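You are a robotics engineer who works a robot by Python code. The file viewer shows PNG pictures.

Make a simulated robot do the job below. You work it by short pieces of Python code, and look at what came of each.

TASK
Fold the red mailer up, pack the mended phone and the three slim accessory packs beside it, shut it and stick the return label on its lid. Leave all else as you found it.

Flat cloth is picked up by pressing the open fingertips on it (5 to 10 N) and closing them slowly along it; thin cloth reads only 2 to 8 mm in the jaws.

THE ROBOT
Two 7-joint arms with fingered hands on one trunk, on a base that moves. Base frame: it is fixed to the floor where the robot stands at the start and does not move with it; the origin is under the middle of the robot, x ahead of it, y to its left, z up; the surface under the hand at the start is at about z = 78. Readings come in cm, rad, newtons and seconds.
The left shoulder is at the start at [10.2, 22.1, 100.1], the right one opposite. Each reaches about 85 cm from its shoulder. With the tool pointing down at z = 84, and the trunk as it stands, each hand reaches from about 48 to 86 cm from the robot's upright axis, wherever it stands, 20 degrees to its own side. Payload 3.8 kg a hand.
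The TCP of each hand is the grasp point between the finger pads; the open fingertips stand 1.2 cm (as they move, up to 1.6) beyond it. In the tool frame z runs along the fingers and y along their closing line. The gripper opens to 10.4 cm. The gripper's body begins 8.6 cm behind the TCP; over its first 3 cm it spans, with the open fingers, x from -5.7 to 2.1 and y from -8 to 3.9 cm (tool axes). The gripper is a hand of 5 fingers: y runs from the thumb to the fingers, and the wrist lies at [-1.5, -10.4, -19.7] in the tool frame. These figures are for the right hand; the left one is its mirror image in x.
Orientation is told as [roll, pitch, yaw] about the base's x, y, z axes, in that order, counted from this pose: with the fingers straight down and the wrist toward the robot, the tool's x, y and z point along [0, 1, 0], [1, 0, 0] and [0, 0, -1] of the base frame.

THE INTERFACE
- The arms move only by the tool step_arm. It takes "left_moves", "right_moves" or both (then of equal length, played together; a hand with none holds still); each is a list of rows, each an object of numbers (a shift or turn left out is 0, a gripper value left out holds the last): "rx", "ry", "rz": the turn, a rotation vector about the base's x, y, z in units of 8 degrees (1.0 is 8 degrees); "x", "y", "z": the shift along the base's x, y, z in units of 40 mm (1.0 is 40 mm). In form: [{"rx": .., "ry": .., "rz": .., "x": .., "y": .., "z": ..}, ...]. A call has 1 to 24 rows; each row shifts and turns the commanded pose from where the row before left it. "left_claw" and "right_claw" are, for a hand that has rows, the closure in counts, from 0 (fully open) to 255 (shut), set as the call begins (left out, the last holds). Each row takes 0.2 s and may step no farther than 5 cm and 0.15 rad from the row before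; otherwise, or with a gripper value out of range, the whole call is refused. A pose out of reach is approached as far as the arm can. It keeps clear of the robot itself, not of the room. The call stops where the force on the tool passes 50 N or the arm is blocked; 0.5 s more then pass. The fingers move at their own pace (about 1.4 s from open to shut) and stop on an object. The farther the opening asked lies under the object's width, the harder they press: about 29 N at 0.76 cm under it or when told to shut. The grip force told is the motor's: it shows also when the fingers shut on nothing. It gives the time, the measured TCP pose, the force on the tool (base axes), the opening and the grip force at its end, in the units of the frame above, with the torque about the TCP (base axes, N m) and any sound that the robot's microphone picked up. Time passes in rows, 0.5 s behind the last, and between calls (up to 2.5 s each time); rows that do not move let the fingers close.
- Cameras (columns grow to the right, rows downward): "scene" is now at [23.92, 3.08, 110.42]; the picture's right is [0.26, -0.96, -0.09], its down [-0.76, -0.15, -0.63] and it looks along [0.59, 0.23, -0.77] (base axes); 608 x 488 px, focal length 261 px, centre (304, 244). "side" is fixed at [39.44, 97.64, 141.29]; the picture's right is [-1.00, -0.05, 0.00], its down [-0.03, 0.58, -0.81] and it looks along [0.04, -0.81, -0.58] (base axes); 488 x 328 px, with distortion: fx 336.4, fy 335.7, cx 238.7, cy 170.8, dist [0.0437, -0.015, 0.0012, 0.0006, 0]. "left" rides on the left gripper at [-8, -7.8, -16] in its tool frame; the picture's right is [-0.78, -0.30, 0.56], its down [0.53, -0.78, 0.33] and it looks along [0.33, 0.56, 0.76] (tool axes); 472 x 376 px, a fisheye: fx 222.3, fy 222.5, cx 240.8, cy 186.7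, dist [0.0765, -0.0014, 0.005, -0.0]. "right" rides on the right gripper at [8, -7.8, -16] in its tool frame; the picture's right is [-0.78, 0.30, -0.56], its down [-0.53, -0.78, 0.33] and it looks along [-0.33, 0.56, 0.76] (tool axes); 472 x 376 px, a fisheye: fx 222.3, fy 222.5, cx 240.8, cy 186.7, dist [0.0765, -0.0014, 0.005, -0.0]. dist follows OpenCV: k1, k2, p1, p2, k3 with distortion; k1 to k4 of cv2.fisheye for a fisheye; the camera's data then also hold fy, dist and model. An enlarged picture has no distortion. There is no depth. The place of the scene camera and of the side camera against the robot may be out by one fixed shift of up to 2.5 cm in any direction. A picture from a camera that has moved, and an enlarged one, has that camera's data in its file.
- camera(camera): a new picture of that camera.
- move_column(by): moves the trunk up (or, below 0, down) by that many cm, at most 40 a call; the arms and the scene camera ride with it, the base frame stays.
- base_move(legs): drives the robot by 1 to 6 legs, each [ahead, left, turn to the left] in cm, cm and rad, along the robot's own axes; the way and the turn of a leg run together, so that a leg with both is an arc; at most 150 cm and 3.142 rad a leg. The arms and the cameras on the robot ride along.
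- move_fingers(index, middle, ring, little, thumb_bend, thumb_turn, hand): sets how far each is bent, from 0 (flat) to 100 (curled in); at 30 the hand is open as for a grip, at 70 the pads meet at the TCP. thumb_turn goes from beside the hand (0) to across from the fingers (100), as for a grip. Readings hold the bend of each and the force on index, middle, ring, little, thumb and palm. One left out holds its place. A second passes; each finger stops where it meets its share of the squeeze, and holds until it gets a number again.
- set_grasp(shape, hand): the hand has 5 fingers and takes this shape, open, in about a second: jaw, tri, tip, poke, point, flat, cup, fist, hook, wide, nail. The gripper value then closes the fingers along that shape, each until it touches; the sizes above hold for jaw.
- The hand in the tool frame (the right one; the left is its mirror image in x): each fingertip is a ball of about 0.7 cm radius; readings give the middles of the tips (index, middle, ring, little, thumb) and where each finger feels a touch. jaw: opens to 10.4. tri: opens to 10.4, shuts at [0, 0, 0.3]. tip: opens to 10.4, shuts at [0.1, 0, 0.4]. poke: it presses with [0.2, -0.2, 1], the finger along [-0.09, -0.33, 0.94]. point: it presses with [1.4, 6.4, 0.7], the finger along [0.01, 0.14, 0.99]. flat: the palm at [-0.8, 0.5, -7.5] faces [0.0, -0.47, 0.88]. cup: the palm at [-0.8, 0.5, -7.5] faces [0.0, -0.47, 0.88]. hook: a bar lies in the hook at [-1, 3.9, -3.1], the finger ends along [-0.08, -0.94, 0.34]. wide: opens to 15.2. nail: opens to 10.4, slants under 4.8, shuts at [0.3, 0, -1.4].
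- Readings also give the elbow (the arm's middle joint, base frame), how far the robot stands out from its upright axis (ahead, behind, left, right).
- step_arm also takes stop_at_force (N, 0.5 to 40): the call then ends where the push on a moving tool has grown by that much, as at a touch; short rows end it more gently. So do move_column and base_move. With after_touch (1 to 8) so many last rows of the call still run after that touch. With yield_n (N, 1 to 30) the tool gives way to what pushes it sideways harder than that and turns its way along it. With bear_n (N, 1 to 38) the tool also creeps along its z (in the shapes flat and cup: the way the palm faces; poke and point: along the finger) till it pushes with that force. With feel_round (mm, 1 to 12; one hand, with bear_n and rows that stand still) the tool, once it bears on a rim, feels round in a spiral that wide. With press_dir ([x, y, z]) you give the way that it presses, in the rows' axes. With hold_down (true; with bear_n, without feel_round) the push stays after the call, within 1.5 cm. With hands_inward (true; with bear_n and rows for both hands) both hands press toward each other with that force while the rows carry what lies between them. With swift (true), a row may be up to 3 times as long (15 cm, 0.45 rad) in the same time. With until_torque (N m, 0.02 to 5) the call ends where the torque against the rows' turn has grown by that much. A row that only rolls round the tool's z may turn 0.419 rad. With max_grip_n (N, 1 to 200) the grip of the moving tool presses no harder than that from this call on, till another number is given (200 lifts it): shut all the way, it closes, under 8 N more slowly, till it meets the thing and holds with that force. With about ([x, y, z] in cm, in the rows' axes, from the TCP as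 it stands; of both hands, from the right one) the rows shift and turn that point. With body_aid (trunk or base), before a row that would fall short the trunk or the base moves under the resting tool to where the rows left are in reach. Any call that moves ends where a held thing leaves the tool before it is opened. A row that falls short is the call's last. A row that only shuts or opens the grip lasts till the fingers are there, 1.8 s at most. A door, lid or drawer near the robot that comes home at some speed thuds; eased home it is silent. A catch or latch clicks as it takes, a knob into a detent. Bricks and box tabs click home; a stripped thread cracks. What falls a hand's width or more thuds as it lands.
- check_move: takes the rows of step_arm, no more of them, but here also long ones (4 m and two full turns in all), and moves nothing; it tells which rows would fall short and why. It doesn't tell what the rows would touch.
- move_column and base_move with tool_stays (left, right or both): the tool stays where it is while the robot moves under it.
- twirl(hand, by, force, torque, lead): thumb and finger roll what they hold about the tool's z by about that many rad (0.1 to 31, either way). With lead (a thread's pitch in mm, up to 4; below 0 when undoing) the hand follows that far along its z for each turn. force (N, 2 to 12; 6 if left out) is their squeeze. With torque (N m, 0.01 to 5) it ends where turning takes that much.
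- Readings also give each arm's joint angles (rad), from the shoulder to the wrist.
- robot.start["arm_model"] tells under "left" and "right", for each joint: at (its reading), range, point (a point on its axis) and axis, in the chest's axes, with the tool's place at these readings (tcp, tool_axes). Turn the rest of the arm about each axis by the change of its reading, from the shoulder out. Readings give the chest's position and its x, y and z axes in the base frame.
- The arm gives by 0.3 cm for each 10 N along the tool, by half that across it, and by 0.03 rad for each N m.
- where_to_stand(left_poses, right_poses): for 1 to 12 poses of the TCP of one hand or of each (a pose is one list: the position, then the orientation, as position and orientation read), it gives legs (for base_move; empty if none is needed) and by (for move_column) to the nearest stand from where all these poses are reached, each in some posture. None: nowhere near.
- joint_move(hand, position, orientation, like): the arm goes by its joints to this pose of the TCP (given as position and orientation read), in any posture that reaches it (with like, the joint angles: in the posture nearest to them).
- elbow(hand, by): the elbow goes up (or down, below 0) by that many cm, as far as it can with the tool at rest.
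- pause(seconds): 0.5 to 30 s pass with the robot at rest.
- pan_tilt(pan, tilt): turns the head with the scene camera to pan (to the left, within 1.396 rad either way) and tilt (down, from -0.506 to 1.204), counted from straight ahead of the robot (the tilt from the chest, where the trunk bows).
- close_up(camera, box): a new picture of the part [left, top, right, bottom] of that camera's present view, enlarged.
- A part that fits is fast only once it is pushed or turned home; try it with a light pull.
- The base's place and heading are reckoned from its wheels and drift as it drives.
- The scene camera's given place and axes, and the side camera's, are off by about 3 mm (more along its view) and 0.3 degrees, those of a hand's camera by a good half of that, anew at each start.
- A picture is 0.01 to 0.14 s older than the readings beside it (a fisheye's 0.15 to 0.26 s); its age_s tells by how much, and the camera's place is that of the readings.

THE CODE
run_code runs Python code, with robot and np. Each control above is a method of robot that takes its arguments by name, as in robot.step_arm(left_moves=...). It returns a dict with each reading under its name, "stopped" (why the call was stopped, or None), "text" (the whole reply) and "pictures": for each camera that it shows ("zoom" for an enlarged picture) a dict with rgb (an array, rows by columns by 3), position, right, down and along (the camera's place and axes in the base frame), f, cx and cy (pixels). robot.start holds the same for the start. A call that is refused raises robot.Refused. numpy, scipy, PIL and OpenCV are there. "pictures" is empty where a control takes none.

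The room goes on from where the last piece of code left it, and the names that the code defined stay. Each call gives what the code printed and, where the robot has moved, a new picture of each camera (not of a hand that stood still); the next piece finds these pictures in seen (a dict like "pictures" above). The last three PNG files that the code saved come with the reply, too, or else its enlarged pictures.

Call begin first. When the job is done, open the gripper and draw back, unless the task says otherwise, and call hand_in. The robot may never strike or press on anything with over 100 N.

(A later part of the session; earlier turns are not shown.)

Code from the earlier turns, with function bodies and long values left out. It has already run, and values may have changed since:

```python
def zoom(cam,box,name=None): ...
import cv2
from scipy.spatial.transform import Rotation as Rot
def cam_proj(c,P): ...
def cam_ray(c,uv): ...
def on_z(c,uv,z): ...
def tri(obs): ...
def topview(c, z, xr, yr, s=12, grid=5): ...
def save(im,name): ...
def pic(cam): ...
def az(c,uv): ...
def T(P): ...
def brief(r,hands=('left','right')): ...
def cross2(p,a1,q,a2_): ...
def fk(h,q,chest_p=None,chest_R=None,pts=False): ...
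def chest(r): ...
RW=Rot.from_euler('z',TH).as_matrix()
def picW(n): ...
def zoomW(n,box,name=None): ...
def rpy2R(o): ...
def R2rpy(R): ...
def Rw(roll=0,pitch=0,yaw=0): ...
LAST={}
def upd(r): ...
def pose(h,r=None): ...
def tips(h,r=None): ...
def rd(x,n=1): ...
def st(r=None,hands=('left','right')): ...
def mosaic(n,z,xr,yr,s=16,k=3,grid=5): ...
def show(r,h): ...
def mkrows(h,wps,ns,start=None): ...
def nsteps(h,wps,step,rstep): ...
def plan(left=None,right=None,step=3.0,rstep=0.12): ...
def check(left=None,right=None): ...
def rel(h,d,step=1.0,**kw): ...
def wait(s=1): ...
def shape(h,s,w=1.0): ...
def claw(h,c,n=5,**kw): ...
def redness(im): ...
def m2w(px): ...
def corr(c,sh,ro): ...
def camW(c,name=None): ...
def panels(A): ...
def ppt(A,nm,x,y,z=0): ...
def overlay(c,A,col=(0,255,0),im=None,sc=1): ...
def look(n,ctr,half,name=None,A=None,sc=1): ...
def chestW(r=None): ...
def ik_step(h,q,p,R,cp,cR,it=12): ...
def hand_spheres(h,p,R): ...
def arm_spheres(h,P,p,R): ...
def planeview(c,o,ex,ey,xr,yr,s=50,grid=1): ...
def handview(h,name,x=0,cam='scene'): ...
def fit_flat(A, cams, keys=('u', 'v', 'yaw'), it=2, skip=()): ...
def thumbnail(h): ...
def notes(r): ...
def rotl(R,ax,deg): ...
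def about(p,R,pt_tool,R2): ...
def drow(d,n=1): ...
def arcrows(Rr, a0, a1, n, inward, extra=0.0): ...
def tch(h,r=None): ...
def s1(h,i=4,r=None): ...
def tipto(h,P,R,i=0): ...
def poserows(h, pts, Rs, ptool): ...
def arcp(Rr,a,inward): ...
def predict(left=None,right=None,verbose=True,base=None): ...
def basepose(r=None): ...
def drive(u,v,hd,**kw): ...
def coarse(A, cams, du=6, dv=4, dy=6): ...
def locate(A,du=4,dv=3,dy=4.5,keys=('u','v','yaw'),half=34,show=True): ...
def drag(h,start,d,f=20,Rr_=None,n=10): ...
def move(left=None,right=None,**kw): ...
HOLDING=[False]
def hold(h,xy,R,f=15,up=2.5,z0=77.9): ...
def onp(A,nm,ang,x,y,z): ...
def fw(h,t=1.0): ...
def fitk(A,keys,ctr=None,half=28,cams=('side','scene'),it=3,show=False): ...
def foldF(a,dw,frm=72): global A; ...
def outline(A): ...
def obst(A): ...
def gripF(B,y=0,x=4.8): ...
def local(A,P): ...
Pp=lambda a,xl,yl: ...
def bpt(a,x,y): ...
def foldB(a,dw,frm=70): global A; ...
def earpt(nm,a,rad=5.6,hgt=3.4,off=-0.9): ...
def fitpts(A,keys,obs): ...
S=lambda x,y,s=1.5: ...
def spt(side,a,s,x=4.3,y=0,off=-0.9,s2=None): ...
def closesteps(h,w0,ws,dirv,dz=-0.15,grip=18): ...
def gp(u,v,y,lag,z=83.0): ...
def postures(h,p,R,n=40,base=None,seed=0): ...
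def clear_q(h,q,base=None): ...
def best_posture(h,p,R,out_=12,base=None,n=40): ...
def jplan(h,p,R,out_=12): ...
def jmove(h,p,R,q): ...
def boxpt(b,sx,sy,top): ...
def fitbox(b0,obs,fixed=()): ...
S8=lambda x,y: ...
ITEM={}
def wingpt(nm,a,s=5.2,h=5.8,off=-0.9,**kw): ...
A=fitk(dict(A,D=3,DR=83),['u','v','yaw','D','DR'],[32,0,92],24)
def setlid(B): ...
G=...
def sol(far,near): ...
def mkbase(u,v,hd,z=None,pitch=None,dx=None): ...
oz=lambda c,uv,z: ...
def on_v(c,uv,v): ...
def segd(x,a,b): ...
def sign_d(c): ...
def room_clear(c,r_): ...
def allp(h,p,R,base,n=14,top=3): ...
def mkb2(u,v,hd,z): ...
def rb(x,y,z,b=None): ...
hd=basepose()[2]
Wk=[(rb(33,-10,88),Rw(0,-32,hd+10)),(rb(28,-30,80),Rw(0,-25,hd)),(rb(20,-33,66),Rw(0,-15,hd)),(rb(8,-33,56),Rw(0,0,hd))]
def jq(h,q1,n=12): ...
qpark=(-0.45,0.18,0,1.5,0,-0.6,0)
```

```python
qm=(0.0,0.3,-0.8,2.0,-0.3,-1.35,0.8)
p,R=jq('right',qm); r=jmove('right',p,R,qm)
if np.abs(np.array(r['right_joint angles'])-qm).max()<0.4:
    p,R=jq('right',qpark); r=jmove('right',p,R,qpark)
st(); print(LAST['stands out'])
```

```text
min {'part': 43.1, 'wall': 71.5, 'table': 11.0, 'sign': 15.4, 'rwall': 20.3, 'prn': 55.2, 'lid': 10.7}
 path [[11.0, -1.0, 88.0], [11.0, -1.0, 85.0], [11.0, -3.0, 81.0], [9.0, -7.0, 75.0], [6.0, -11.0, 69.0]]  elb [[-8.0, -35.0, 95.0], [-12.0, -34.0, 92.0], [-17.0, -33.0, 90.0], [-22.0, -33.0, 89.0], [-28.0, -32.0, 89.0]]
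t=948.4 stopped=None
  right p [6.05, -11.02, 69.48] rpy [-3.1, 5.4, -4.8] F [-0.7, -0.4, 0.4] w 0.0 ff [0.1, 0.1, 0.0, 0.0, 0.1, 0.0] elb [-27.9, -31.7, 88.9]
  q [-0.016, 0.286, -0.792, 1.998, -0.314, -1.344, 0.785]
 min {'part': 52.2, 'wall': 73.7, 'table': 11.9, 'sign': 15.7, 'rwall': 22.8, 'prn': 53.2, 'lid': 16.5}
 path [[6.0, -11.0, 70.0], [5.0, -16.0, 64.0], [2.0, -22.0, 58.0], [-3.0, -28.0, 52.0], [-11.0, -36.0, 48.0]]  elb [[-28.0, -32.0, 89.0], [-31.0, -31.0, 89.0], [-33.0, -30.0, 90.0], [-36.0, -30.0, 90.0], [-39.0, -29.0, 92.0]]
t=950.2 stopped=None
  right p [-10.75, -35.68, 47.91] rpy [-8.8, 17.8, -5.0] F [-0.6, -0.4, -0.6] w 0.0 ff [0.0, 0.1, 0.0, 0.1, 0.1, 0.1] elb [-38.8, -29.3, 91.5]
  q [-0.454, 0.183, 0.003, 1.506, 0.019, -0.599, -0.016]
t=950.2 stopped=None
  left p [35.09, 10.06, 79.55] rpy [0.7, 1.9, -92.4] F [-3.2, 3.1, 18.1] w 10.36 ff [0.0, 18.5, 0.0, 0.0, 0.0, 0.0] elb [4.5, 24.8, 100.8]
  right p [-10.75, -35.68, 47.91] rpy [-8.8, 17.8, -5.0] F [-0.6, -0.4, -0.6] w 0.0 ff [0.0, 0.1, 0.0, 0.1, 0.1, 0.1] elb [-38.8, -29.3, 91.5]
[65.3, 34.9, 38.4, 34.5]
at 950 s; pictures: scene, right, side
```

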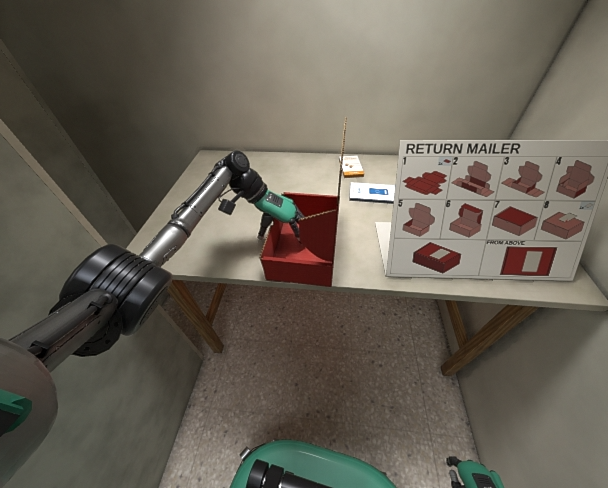

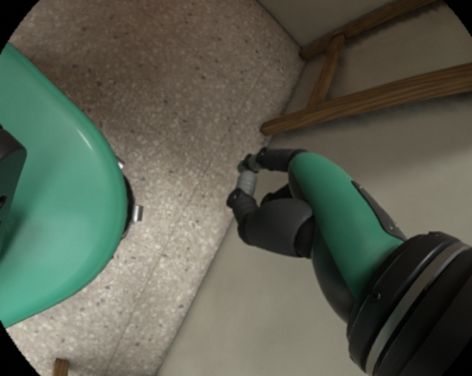

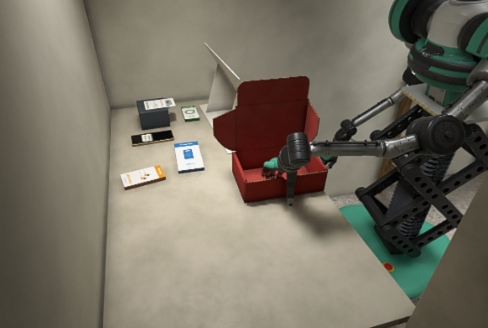

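```python
setlid(None)
rel('left',[0,0,3],step=1.5,quiet=True)
g=gripF(A,1.2); print(rd(g[0]))
move(left=g,step=1.5)
r=claw('left',255,9,max_grip_n=28); st(r,('left',)); HOLDING[0]=True
GL=local(A,pose('left')[0]); print(GL)
# plan
Wb=[gp(36,7,-92,0),gp(38,11,-70,6),gp(40,14,-45,12),gp(42,16,-20,8),gp(43,17,0,3)]
predict(left=Wb); check(left=Wb)
```

```text
[33.8, 11.9, 83.0]
t=952.1 stopped=None
  left p [33.86, 11.98, 83.08] rpy [0.3, -0.2, -92.1] F [0.3, -0.0, -0.6] w 10.39 ff [0.1, 0.0, 0.0, 0.0, 0.0, 0.0] elb [3.3, 27.1, 100.7]
t=957.4 stopped=None
  left p [33.87, 11.94, 83.13] rpy [0.0, -0.2, -92.2] F [0.3, -1.4, 0.0] w 0.0 ff [15.6, 7.1, 3.0, 0.0, 25.9, 0.1] elb [3.3, 27.0, 100.3]
[-7.87254939 -1.1605385   4.88      ]
 pred left err 0.000 q [0.49, 0.45, -0.24, 1.67, 0.25, -1.35, 0.45] elb [-4.9, 28.2, 93.6] {}
 pred arm-arm 40.2
every row is in reach
left fingertips at the last pose, as now bent (base frame): [[28.5, 26.0, 82.5], [27.8, 27.5, 82.6], [27.1, 29.0, 82.9], [26.5, 30.3, 84.1], [27.2, 26.0, 82.7]]
at 957 s; pictures: scene, left, side
```

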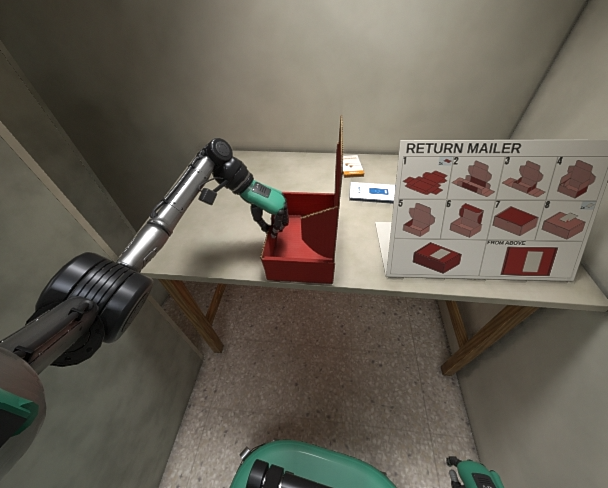

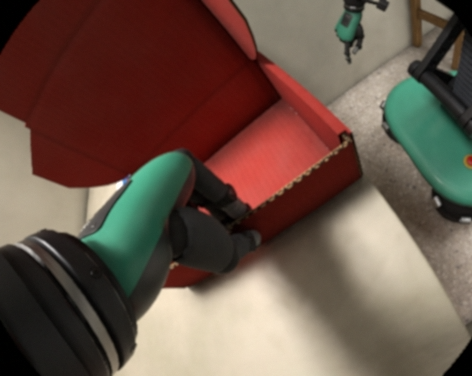

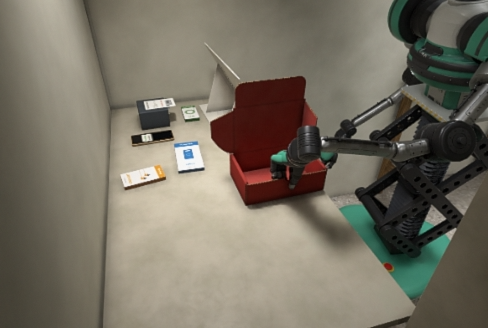

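```python
Wb=[gp(36,7,-92,0),gp(38,11,-70,3),gp(40,14,-45,3),gp(42,16,-20,3),gp(43,17,0,3)]
r=move(left=Wb,step=1.2,rstep=0.06)
A.update(u=43,v=17,yaw=0)
A=fitk(A,['u','v','yaw','D'],[43,17,90],26,show=True)
```

```text
t=964.9 stopped=None
  left p [35.18, 15.66, 82.95] rpy [0.3, -0.1, 2.7] F [-0.1, -0.4, 0.8] w 0.0 ff [14.4, 6.8, 3.9, 0.7, 25.5, 0.0] elb [-5.1, 27.5, 93.3]
fit 440 rms 2.13 {'u': 42.8, 'v': 17.47, 'yaw': 4.66, 'D': 2.87}
at 965 s; pictures: scene, left, side, z1.png, z2.png
```

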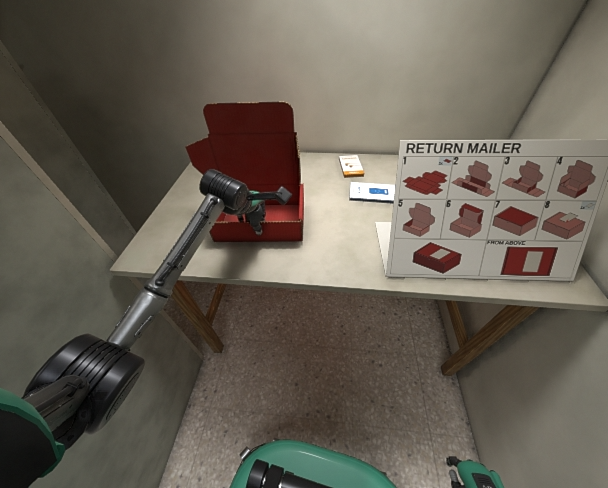

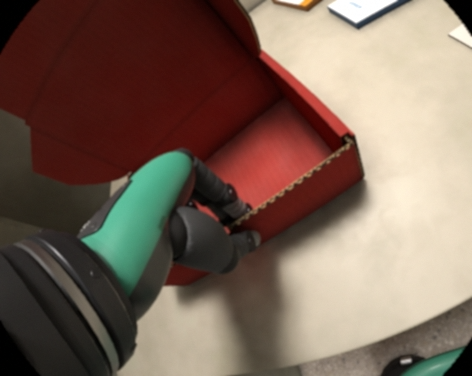

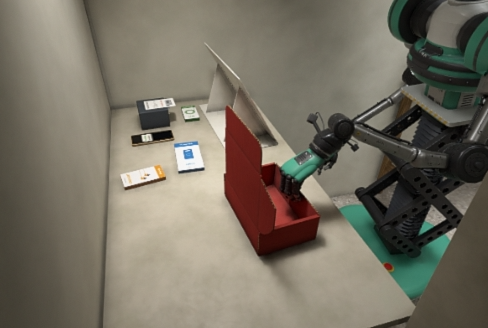

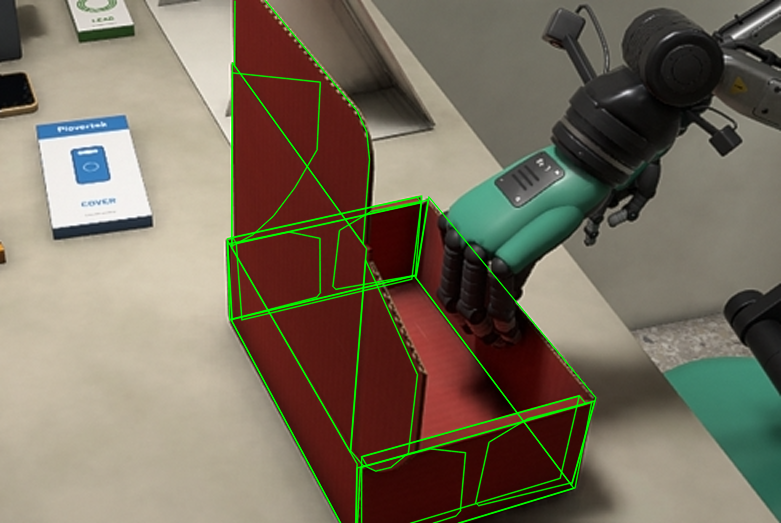

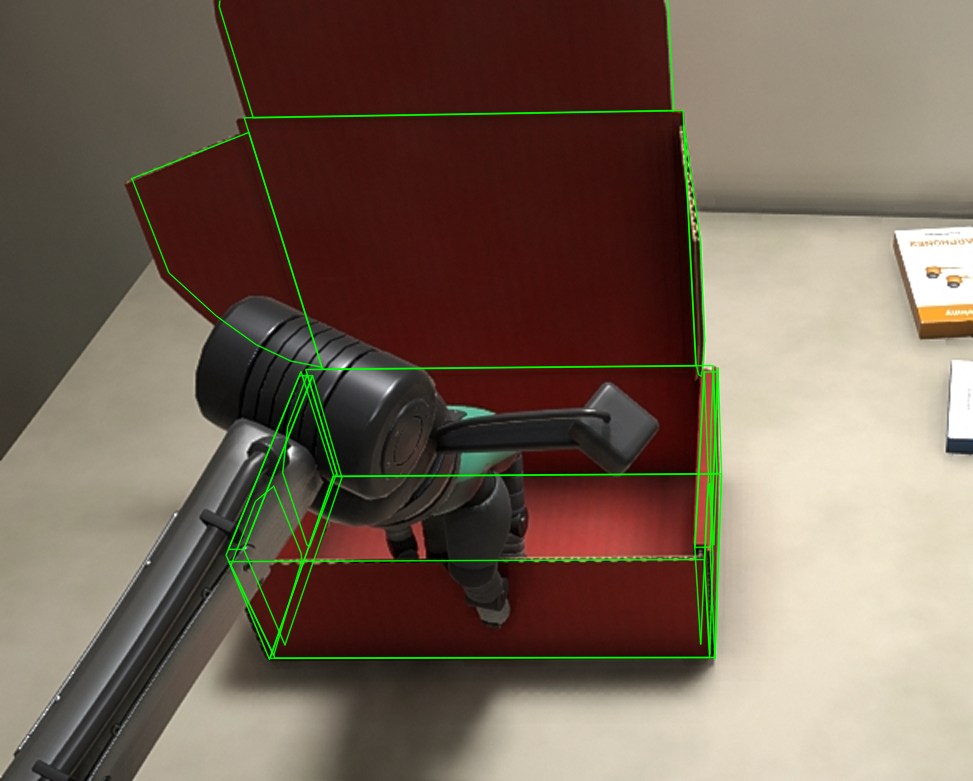

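```python
for Bx in [dict(A,u=59,v=31,yaw=20),dict(A,u=57,v=32,yaw=30)]:
    setlid(Bx); print(Bx['u'],Bx['v'],Bx['yaw'])
    for b_ in [(1,-18,-28,106),(1,-18,-28,110)]:
        bs=mkbase(*b_); print(' base',b_)
        for nm,p,R in [('place',[Bx['u'],Bx['v'],80],Rw(yaw=Bx['yaw'])),('above',[Bx['u'],Bx['v'],92],Rw(yaw=Bx['yaw'])),('place90',[Bx['u'],Bx['v'],82],Rw(yaw=Bx['yaw']-90))]+[(k,p,R) for k,(p,R) in G.items()]:
            print('  ',nm,end=''); allp('left',p,R,bs,n=10,top=1)
```

```text
59 31 20
 base (1, -18, -28, 106)
   place    [-1.05, 0.86, 1.34, 1.79, 1.14, -0.97, 0.45] [15.8, 26.4, 100.2] {'lid': 4.2}
   above    [1.84, 2.24, -1.38, 1.78, 1.36, -1.16, 0.41] [16.4, 26.9, 105.5] {'lid': 3.9}
   place90    [1.22, 1.84, -1.39, 0.93, 2.6, -1.44, -1.79] [29.0, 24.9, 108.3] {'lid': 1.1}
   blue    [0.79, 1.26, -0.66, 2.26, 0.68, -1.47, 1.29] [38.0, 18.3, 97.0] {'table': 7.3, 'sign': 4.2}
   phone    [1.8, 0.74, -1.69, 1.17, 2.05, -0.92, -0.79] [47.7, 2.0, 103.6] {'table': 7.3, 'prn': 4.4}
   orange    [1.03, 1.0, -0.46, 1.19, 1.59, -1.4, -1.01] [41.9, 12.3, 94.5] {'wall': 5.5, 'table': 7.3}
   green    [1.62, 0.46, -1.47, 1.43, 1.47, -0.91, -0.15] [47.3, -5.9, 99.4] {'table': 6.6, 'sign': 3.3, 'prn': 0.8}
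 base (1, -18, -28, 110)
   place    [0.81, 2.14, -1.41, 1.73, 1.37, -0.28, 0.9] [23.4, 24.8, 120.4] {'lid': 4.2}
   above    [-0.41, 0.87, 1.3, 1.78, 0.88, -1.52, 0.22] [20.6, 23.9, 95.2] {'lid': 3.9}
   place90    [-0.32, 1.23, 0.88, 0.86, 1.78, -1.67, -1.63] [28.6, 24.4, 101.6] {'lid': 1.1}
   blue    [-1.03, 1.9, 0.89, 2.16, 0.74, -1.15, 1.63] [40.3, 16.6, 111.1] {'table': 7.3, 'sign': 4.2}
   phone    [1.34, 0.59, -1.04, 1.01, 1.58, -1.13, -0.83] [45.0, -0.3, 99.5] {'table': 7.3, 'prn': 4.3}
   orange    [-0.96, 2.27, 0.39, 1.06, -0.04, 0.87, 1.55] [44.4, 8.4, 114.3] {'wall': 5.5, 'table': 7.3}
   green    [1.98, 0.27, -2.23, 1.3, -0.87, 0.45, 2.69] [45.1, -10.1, 113.1] {'table': 6.6, 'sign': 2.9, 'prn': 0.8}
57 32 30
 base (1, -18, -28, 106)
   place    [-1.15, 0.82, 1.38, 1.86, 1.05, -0.99, 0.69] [14.4, 26.5, 101.7] {'lid': 4.2}
   above    [-0.81, 0.89, 1.59, 1.85, 1.04, -1.47, 0.49] [17.6, 26.0, 97.4] {'lid': 3.9}
   place90    [-0.48, 1.09, 1.27, 1.1, 1.69, -1.71, -1.4] [25.4, 24.8, 96.2] {'lid': 1.1}
   blue    [0.79, 1.26, -0.66, 2.26, 0.68, -1.47, 1.29] [38.0, 18.3, 97.0] {'table': 7.3, 'sign': 4.2}
   phone    [1.8, 0.74, -1.69, 1.17, 2.05, -0.92, -0.79] [47.7, 2.0, 103.6] {'table': 7.3, 'prn': 4.4}
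   orange    [1.03, 1.0, -0.46, 1.19, 1.59, -1.4, -1.01] [41.9, 12.3, 94.5] {'wall': 5.5, 'table': 7.3}
   green    [1.62, 0.46, -1.47, 1.43, 1.47, -0.91, -0.15] [47.3, -5.9, 99.4] {'table': 6.6, 'sign': 3.3, 'prn': 0.8}
 base (1, -18, -28, 110)
   place    [0.82, 2.18, -1.43, 1.8, 1.12, -0.37, 1.28] [22.5, 24.6, 121.2] {'lid': 4.2}
   above    [-0.37, 0.81, 1.31, 1.85, 0.75, -1.6, 0.35] [20.0, 23.2, 93.7] {'lid': 3.9}
   place90    [0.15, 0.93, 1.17, 1.04, 1.09, -1.93, -1.5] [29.2, 20.4, 93.9] {'lid': 1.1}
   blue    [-1.03, 1.9, 0.89, 2.16, 0.74, -1.15, 1.63] [40.3, 16.6, 111.1] {'table': 7.3, 'sign': 4.2}
   phone    [1.34, 0.59, -1.04, 1.01, 1.58, -1.13, -0.83] [45.0, -0.3, 99.5] {'table': 7.3, 'prn': 4.3}
   orange    [-0.96, 2.27, 0.39, 1.06, -0.04, 0.87, 1.55] [44.4, 8.4, 114.3] {'wall': 5.5, 'table': 7.3}
   green    [1.98, 0.27, -2.23, 1.3, -0.87, 0.45, 2.69] [45.1, -10.1, 113.1] {'table': 6.6, 'sign': 2.9, 'prn': 0.8}
at 965 s; pictures: none, as the robot has not moved
```

```python
setlid(None)
drive(-13,-5,-3,tool_stays='left')
GL=local(A,pose('left')[0])
Wb=[gp(56,29,15,-2)]
predict(left=Wb)
r=move(left=Wb,step=1.2,rstep=0.06)
A.update(u=56,v=29,yaw=15)
HOLDING[0]=False
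claw('left',140,5,max_grip_n=200)
A=fitk(A,['u','v','yaw','D'],[56,29,90],26,show=True)
```

```text
t=969.0 stopped=None
  left p [35.21, 15.68, 82.95] rpy [0.4, -0.2, 3.2] F [-0.5, -0.8, 0.3] w 0.0 ff [14.8, 6.2, 3.0, 0.0, 24.0, 0.1] elb [-3.6, 29.6, 91.8]
  right p [4.97, -36.03, 47.83] rpy [-8.9, 17.7, 0.5] F [-0.2, -0.5, 0.1] w 0.0 ff [0.1, 0.0, 0.0, 0.1, 0.0, 0.1] elb [-23.5, -32.4, 91.4]
base [-13.7, -5.4, -2.6]
 pred left err 0.000 q [0.58, 0.47, -0.16, 1.49, 0.28, -1.28, 0.38] elb [6.5, 28.6, 95.1] {}
 pred arm-arm 40.2
t=972.4 stopped=None
  left p [48.8, 25.85, 82.86] rpy [-0.2, 0.3, 12.7] F [-0.5, -0.2, -0.3] w 0.0 ff [16.0, 5.1, 2.7, 0.0, 23.9, 0.0] elb [6.6, 28.7, 95.2]
fit 385 rms 2.18 {'u': 55.67, 'v': 29.37, 'yaw': 17.88, 'D': 2.49}
at 975 s; pictures: scene, right, left, side, z1.png, z2.png
```

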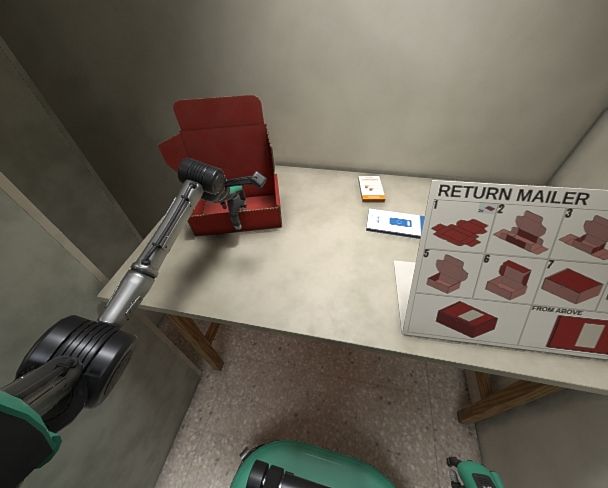

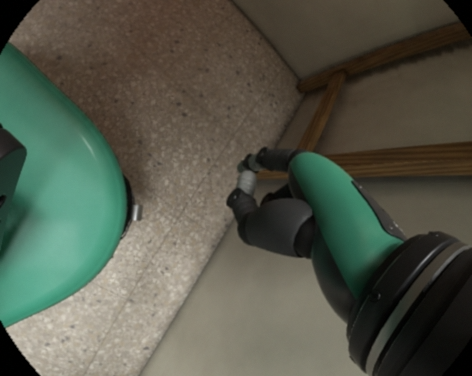

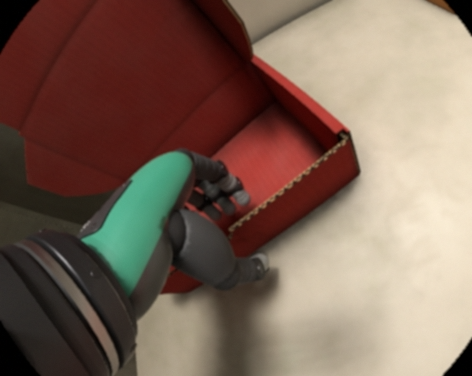

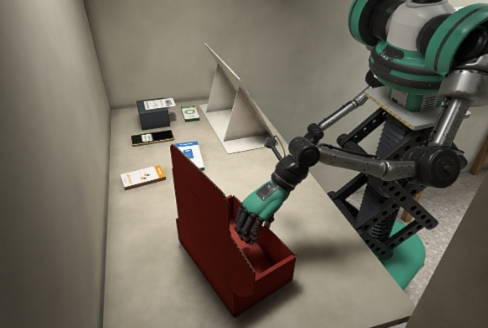

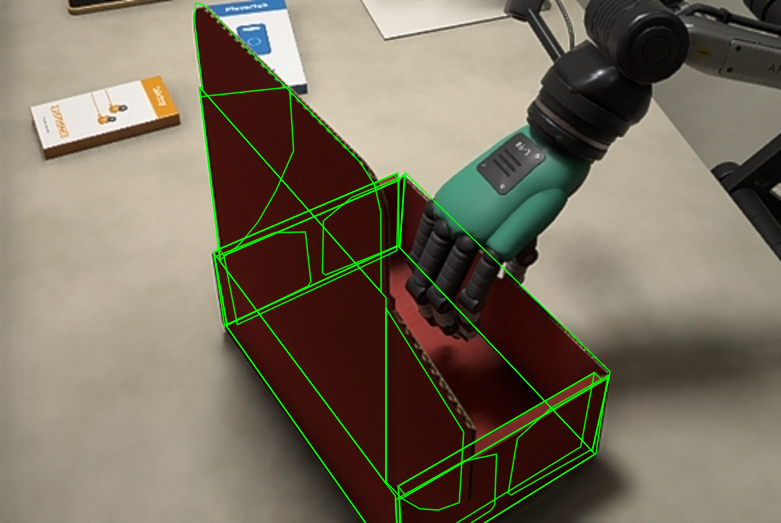

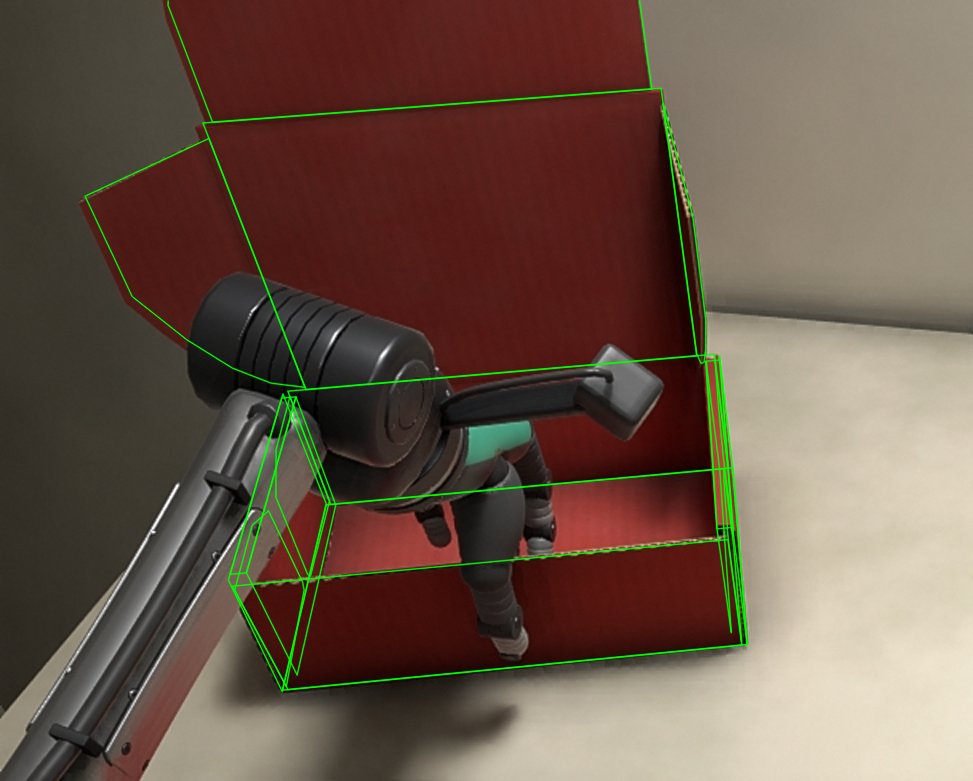

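```python
setlid(A)
p,R=pose('left'); move(left=[(p+[0,0,7],R),(p+[-5,-5,9],Rw(yaw=5)),(np.array([46,8,92]),Rw(yaw=-3))],step=2.5)
c=picW('scene'); print('leg feet',rd(oz(c,(460,418),0)),rd(oz(c,(216,368),0)),'leg top',rd(oz(c,(604,392),74)))
cr_=picW('right'); print('leg from hand cam',rd(oz(cr_,(300,85),0)), 'wall foot',rd(oz(cr_,(150,360),0)),rd(oz(cr_,(215,250),0)))
print('base corner',rd(oz(cr_,(128,205),20)),rd(basepose()))
qpark=(-0.8,0.17,0,1.75,0,-0.6,0)
p,R=jq('right',qpark)
```

```text
t=977.8 stopped=None
  left p [46.19, 8.11, 92.28] rpy [0.2, 0.0, -2.7] F [-0.7, 1.6, -0.1] w 4.76 ff [0.0, 0.0, 0.0, 0.0, 0.0, 0.0] elb [10.2, 23.4, 96.0]
leg feet [32.1, -58.6, 0.0] [31.1, 49.6, 0.0] leg top [23.9, -53.4, 74.0]
leg from hand cam [82.7, -58.7, 0.0] wall foot [-39.7, -64.0, 0.0] [3.6, -63.6, 0.0]
base corner [1.2, -30.6, 20.0] [-13.7, -5.4, -2.6]
 min {'part': 73.6, 'wall': 73.2, 'table': 11.4, 'sign': 21.1, 'rwall': 22.6, 'prn': 48.0, 'lid': 73.7}
 path [[5.0, -36.0, 48.0], [2.0, -35.0, 48.0], [-2.0, -34.0, 49.0], [-5.0, -34.0, 50.0], [-8.0, -33.0, 51.0]]  elb [[-24.0, -32.0, 91.0], [-26.0, -32.0, 93.0], [-28.0, -32.0, 94.0], [-30.0, -32.0, 96.0], [-32.0, -32.0, 97.0]]
at 978 s; pictures: scene, left, side
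```

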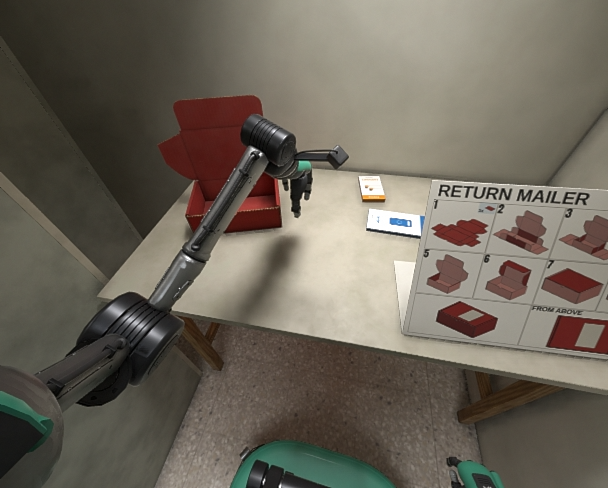

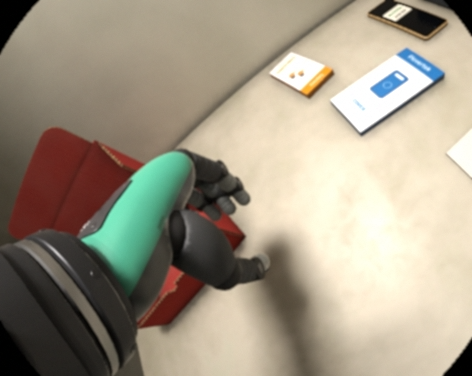

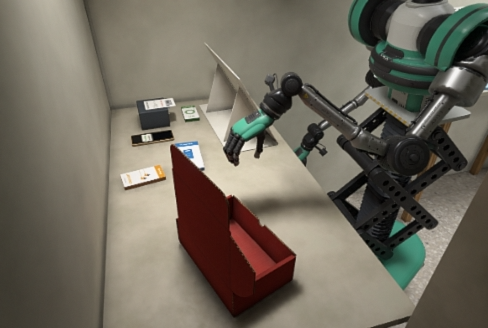

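```python
r=jmove('right',p,R,qpark)
drive(-4,-12,-14,tool_stays='left')
r=upd(robot.move_column(by=-5,tool_stays='left')); notes(r); st(r); print(chestW(), LAST['stands out'], LAST['left_joint angles'])
```

```text
t=979.6 stopped=None
  right p [-7.56, -32.8, 50.74] rpy [-6.4, 23.8, 2.4] F [-0.6, -0.6, 0.0] w 0.0 ff [0.0, 0.0, 0.0, 0.0, 0.0, 0.0] elb [-31.7, -31.7, 97.5]
  q [-0.798, 0.171, 0.002, 1.747, 0.005, -0.6, -0.003]
t=984.3 stopped=None
  left p [46.3, 7.98, 92.24] rpy [-0.1, -0.2, -2.8] F [-0.2, 0.3, 0.6] w 4.76 ff [0.0, 0.0, 0.0, 0.0, 0.1, 0.1] elb [12.6, 23.1, 93.1]
  right p [-3.91, -40.1, 50.88] rpy [-6.3, 23.7, -9.2] F [0.2, 0.7, 0.6] w 0.0 ff [0.0, 0.0, 0.0, 0.0, 0.0, 0.0] elb [-26.6, -34.2, 97.3]
base [-4.3, -11.9, -14.3]
t=985.8 stopped=None
  left p [46.24, 7.85, 92.33] rpy [-0.1, -0.2, -2.8] F [-0.7, 0.2, -0.3] w 4.76 ff [0.1, 0.1, 0.1, 0.0, 0.1, 0.0] elb [16.3, 23.2, 88.8]
  right p [-3.78, -40.18, 45.82] rpy [-6.3, 23.7, -9.2] F [-0.6, 0.8, 0.9] w 0.0 ff [0.0, 0.0, 0.0, 0.1, 0.0, 0.0] elb [-26.0, -34.6, 93.3]
(array([ -2.21638552, -12.45709578, 112.89      ]), array([[ 0.95449654,  0.24926306,  0.16330429],
       [-0.24574206,  0.96840814, -0.04205806],
       [-0.1687    ,  0.        ,  0.9857    ]])) [50.1, 38.8, 46.7, 36.3] [0.267, 0.606, 0.211, 2.377, 0.525, -1.838, 0.438]
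at 986 s; pictures: scene, right, side
```

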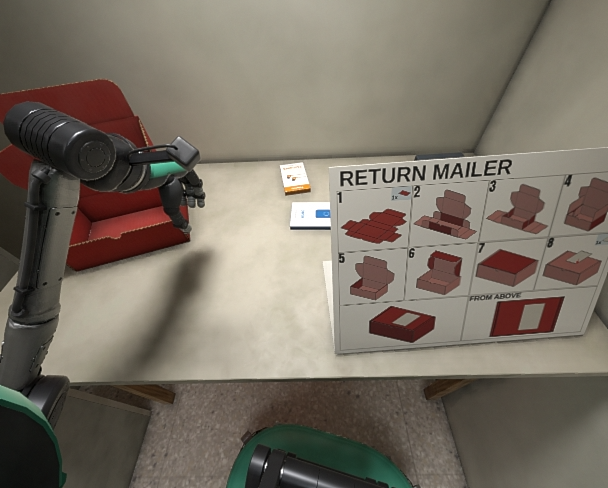

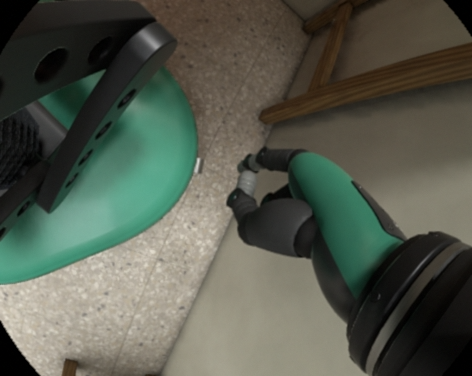

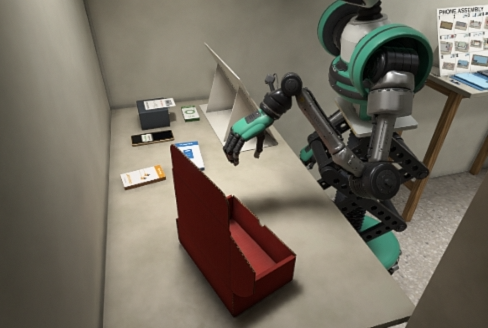

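```python
r=upd(robot.elbow(hand='left',by=8)); notes(r); st(r,('left',))
W_=(np.array([57,-7,88.]),Rw(yaw=-3))
predict(left=W_); r=move(left=W_,left_claw=0,step=2)
def itemov(c,bx,name,sc=2):
    im=cv2.resize(c['rgb'],None,fx=sc,fy=sc,interpolation=cv2.INTER_CUBIC).copy()
    for top in (0,1):
        P=[boxpt(bx,sx,sy,top) for sx,sy in ((1,1),(1,-1),(-1,-1),(-1,1),(1,1))]
        for a_,b_ in zip(P[:-1],P[1:]):
            uv=(cam_proj(c,np.linspace(a_,b_,8))+0.5)*sc-0.5
            cv2.polylines(im,[np.round(uv).astype(np.int32)],False,(0,255,0) if top else (255,0,255),1)
    save(im,name)
Zl=look('left',boxpt(ITEM['blue'],0,0,1),13); itemov(Zl,ITEM['blue'],'a.png')
Zs=look('side',boxpt(ITEM['blue'],0,0,1),14); itemov(Zs,ITEM['blue'],'b.png')
```

```text
t=986.9 stopped=None
  left p [46.34, 7.99, 92.18] rpy [0.1, -0.2, -2.8] F [-0.4, 0.4, 1.1] w 4.76 ff [0.0, 0.0, 0.0, 0.0, 0.0, 0.0] elb [15.8, 31.4, 97.0]
 pred left err 0.000 q [0.87, 0.63, -0.59, 1.86, 0.45, -1.61, 0.81] elb [28.1, 18.9, 94.6] {'table': 8.7, 'sign': 3.8}
 pred arm-arm 43.0
t=989.4 stopped=None
  left p [56.81, -7.0, 88.05] rpy [-0.1, -0.1, -2.8] F [0.4, 0.4, 0.0] w 9.91 ff [0.1, 0.1, 0.1, 0.1, 0.0, 0.0] elb [28.0, 18.5, 94.0]
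at 989 s; pictures: scene, left, side, a.png, b.png
```

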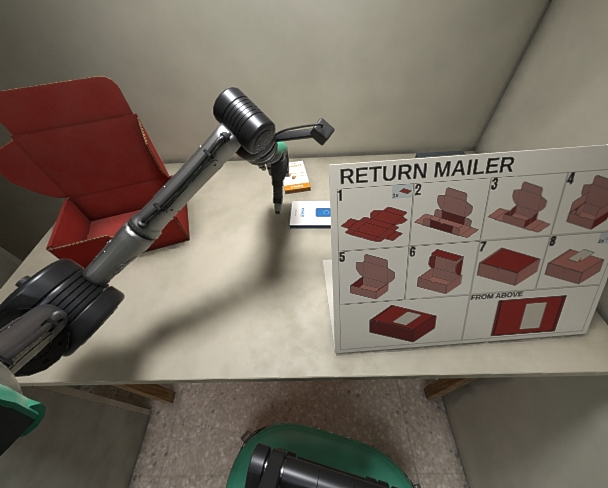

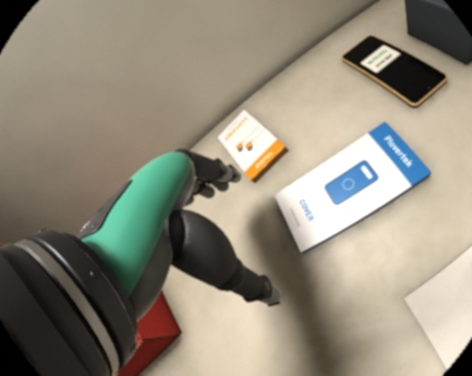

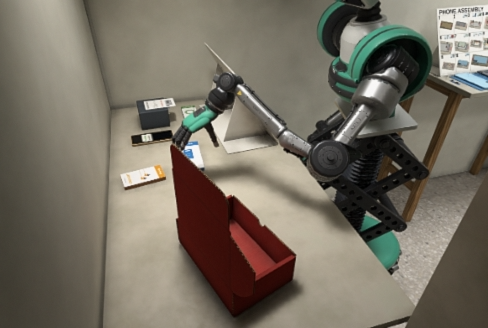

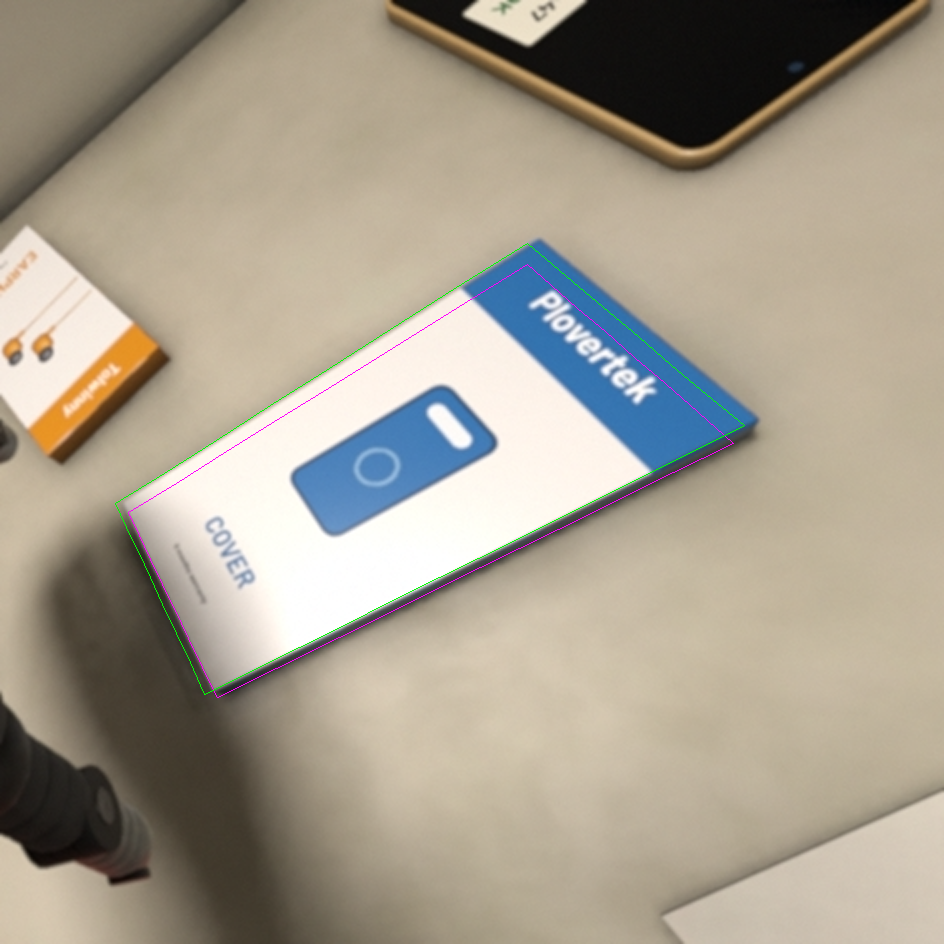

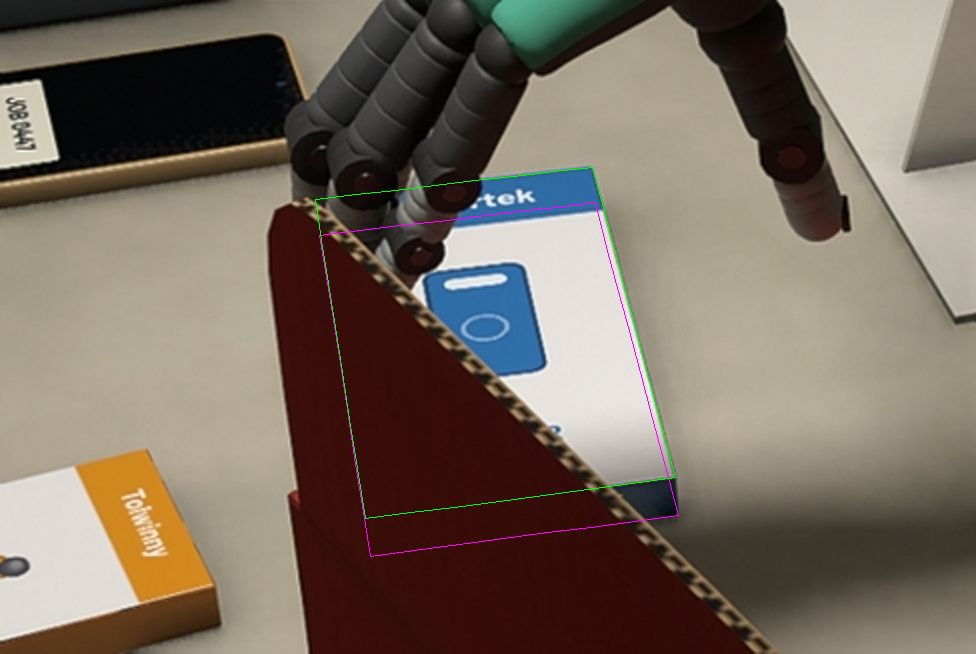

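```python
def gripR(yaw,roll=5,pit=1):
    best=None
    for s in (1,-1):
        for t in (1,-1):
            R=Rw(yaw=yaw)@Rot.from_euler('yx',[s*roll,t*pit],degrees=True).as_matrix()
            z=(R@np.array([[-.6,4.5,.55],[1.1,4.5,.65],[2.8,4.5,.25],[0,-4.5,.42]]).T)[2]
            if best is None or z.std()<best[0]: best=(z.std(),R)
    return best[1]
ITEM['blue'][1]-=0.3
R=gripR(-2.8); print(rd((R@np.array(LAST['left_fingertips']).T).T,2))
Wg=[(np.array([58.6,-16.6,84]),R),(np.array([58.6,-16.6,80.6]),R)]
predict(left=Wg); move(left=Wg,step=1.5)
r=move(left=(np.array([58.6,-16.6,78.8]),R),step=0.15,stop_at_force=2.5); print(rd(tips('left'),2))
look('left',[58.6,-16.6,79],11,'a.png',sc=2);
```

```text
[[5.76, -0.96, -0.18], [5.95, 0.79, -0.45], [6.02, 2.42, -0.12], [5.56, 4.03, 1.43], [-5.86, 0.29, -0.23]]
 pred left err 0.002 q [0.85, 0.38, -0.71, 1.61, 0.26, -1.4, 0.9] elb [28.1, 12.1, 91.7] {'table': 5.8, 'sign': 2.2}
 pred arm-arm 40.7
t=992.1 stopped=None
  left p [58.9, -16.76, 80.51] rpy [-5.4, -1.1, -2.9] F [-0.6, 0.8, 0.2] w 9.91 ff [0.0, 0.1, 0.0, 0.0, 0.0, 0.0] elb [28.1, 12.3, 92.0]
t=995.2 stopped=stopped in row 12 (left hand): the force on the tool changed by as much as was asked; the commanded pose now lies on the row's line, as far along as the tool got
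  left p [58.46, -16.59, 79.13] rpy [-4.8, -1.2, -3.0] F [0.2, -0.5, 0.6] w 9.9 ff [0.0, 1.2, 0.1, 0.0, 0.0, 0.0] elb [27.7, 12.2, 91.6]
[[64.23, -17.57, 78.97], [64.42, -15.82, 78.7], [64.49, -14.19, 79.04], [64.03, -12.59, 80.6], [52.61, -16.28, 78.88]]
at 995 s; pictures: scene, left, side, a.png
```

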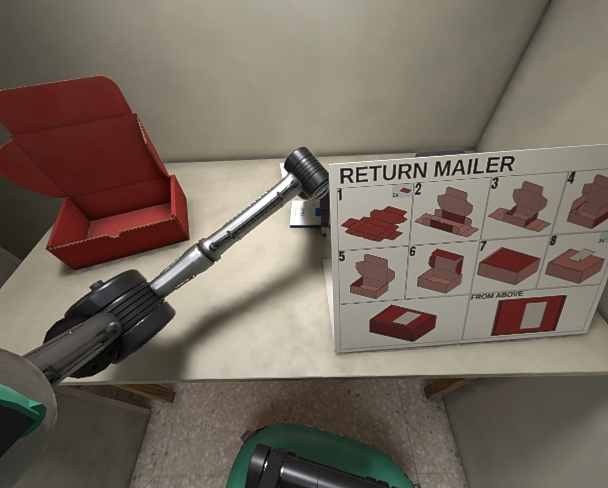

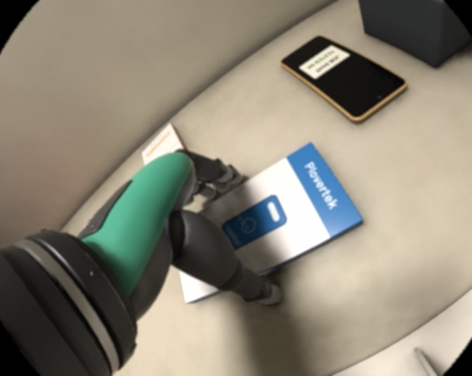

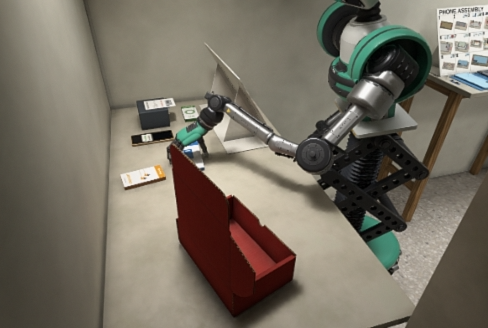

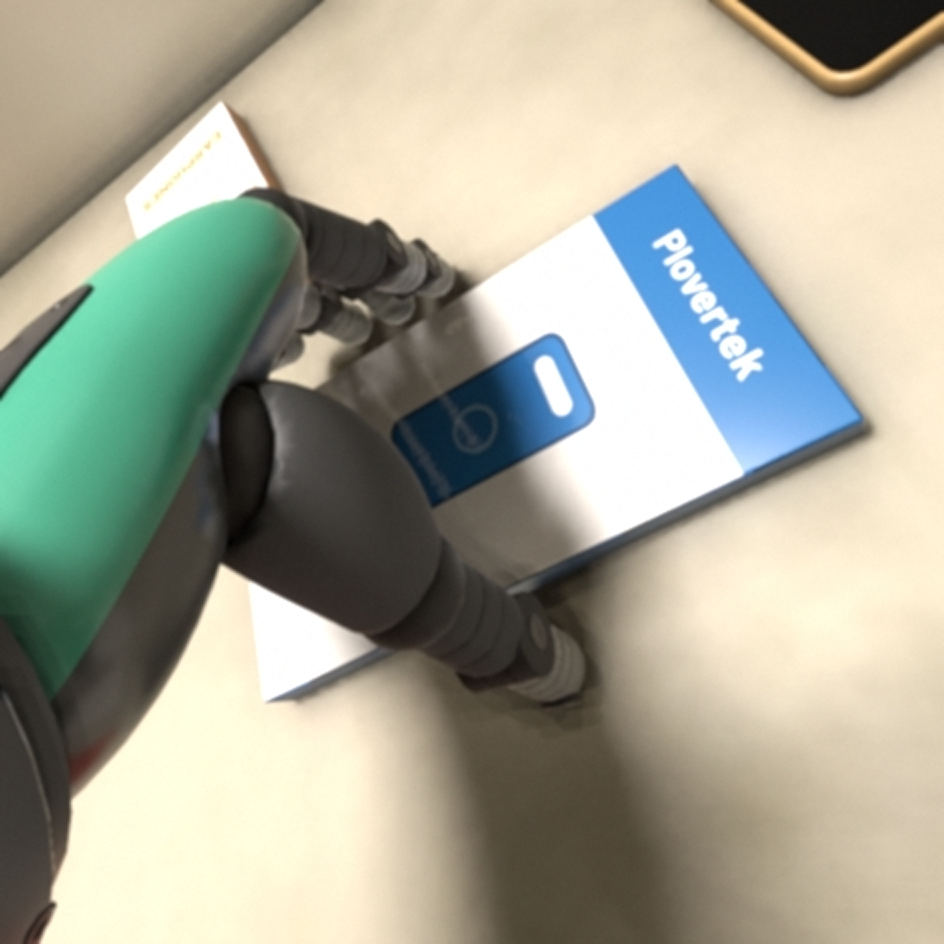

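```python
upd(robot.step_arm(left_moves=drow([0,0,0.12],1)))
r=claw('left',255,8,max_grip_n=16); st(r,('left',)); print(rd(tips('left'),2), tch('left')); HOLDING[0]=True
pg,Rg=pose('left')
r=upd(robot.step_arm(left_moves=drow([0,0,3],6))); notes(r); st(r,('left',))
look('left',[58.6,-16.6,82],11,'a.png',sc=2);
look('side',[58.6,-16.6,82],14,'b.png',sc=2);
```

```text
t=998.0 stopped=None
  left p [58.56, -16.6, 79.21] rpy [-4.9, -1.1, -3.0] F [-0.2, 0.5, -0.5] w 7.64 ff [8.3, 4.6, 2.1, 0.1, 15.1, 0.0] elb [28.1, 12.1, 91.6]
[[63.31, -17.5, 78.96], [63.44, -15.9, 78.83], [63.51, -14.01, 79.07], [63.14, -12.45, 80.16], [54.2, -16.51, 78.79]] [(0, [-0.6, 4.38, 0.46]), (1, [1.18, 4.39, 0.35]), (2, [2.81, 4.31, 0.04]), (4, [-0.04, -3.94, 0.33])]
t=999.5 stopped=None
  left p [58.67, -16.52, 82.21] rpy [-4.9, -1.1, -2.9] F [-0.5, -0.8, 0.0] w 7.51 ff [8.4, 4.7, 2.7, 0.0, 15.8, 0.0] elb [28.6, 11.9, 92.0]
at 1000 s; pictures: scene, left, side, a.png, b.png
```

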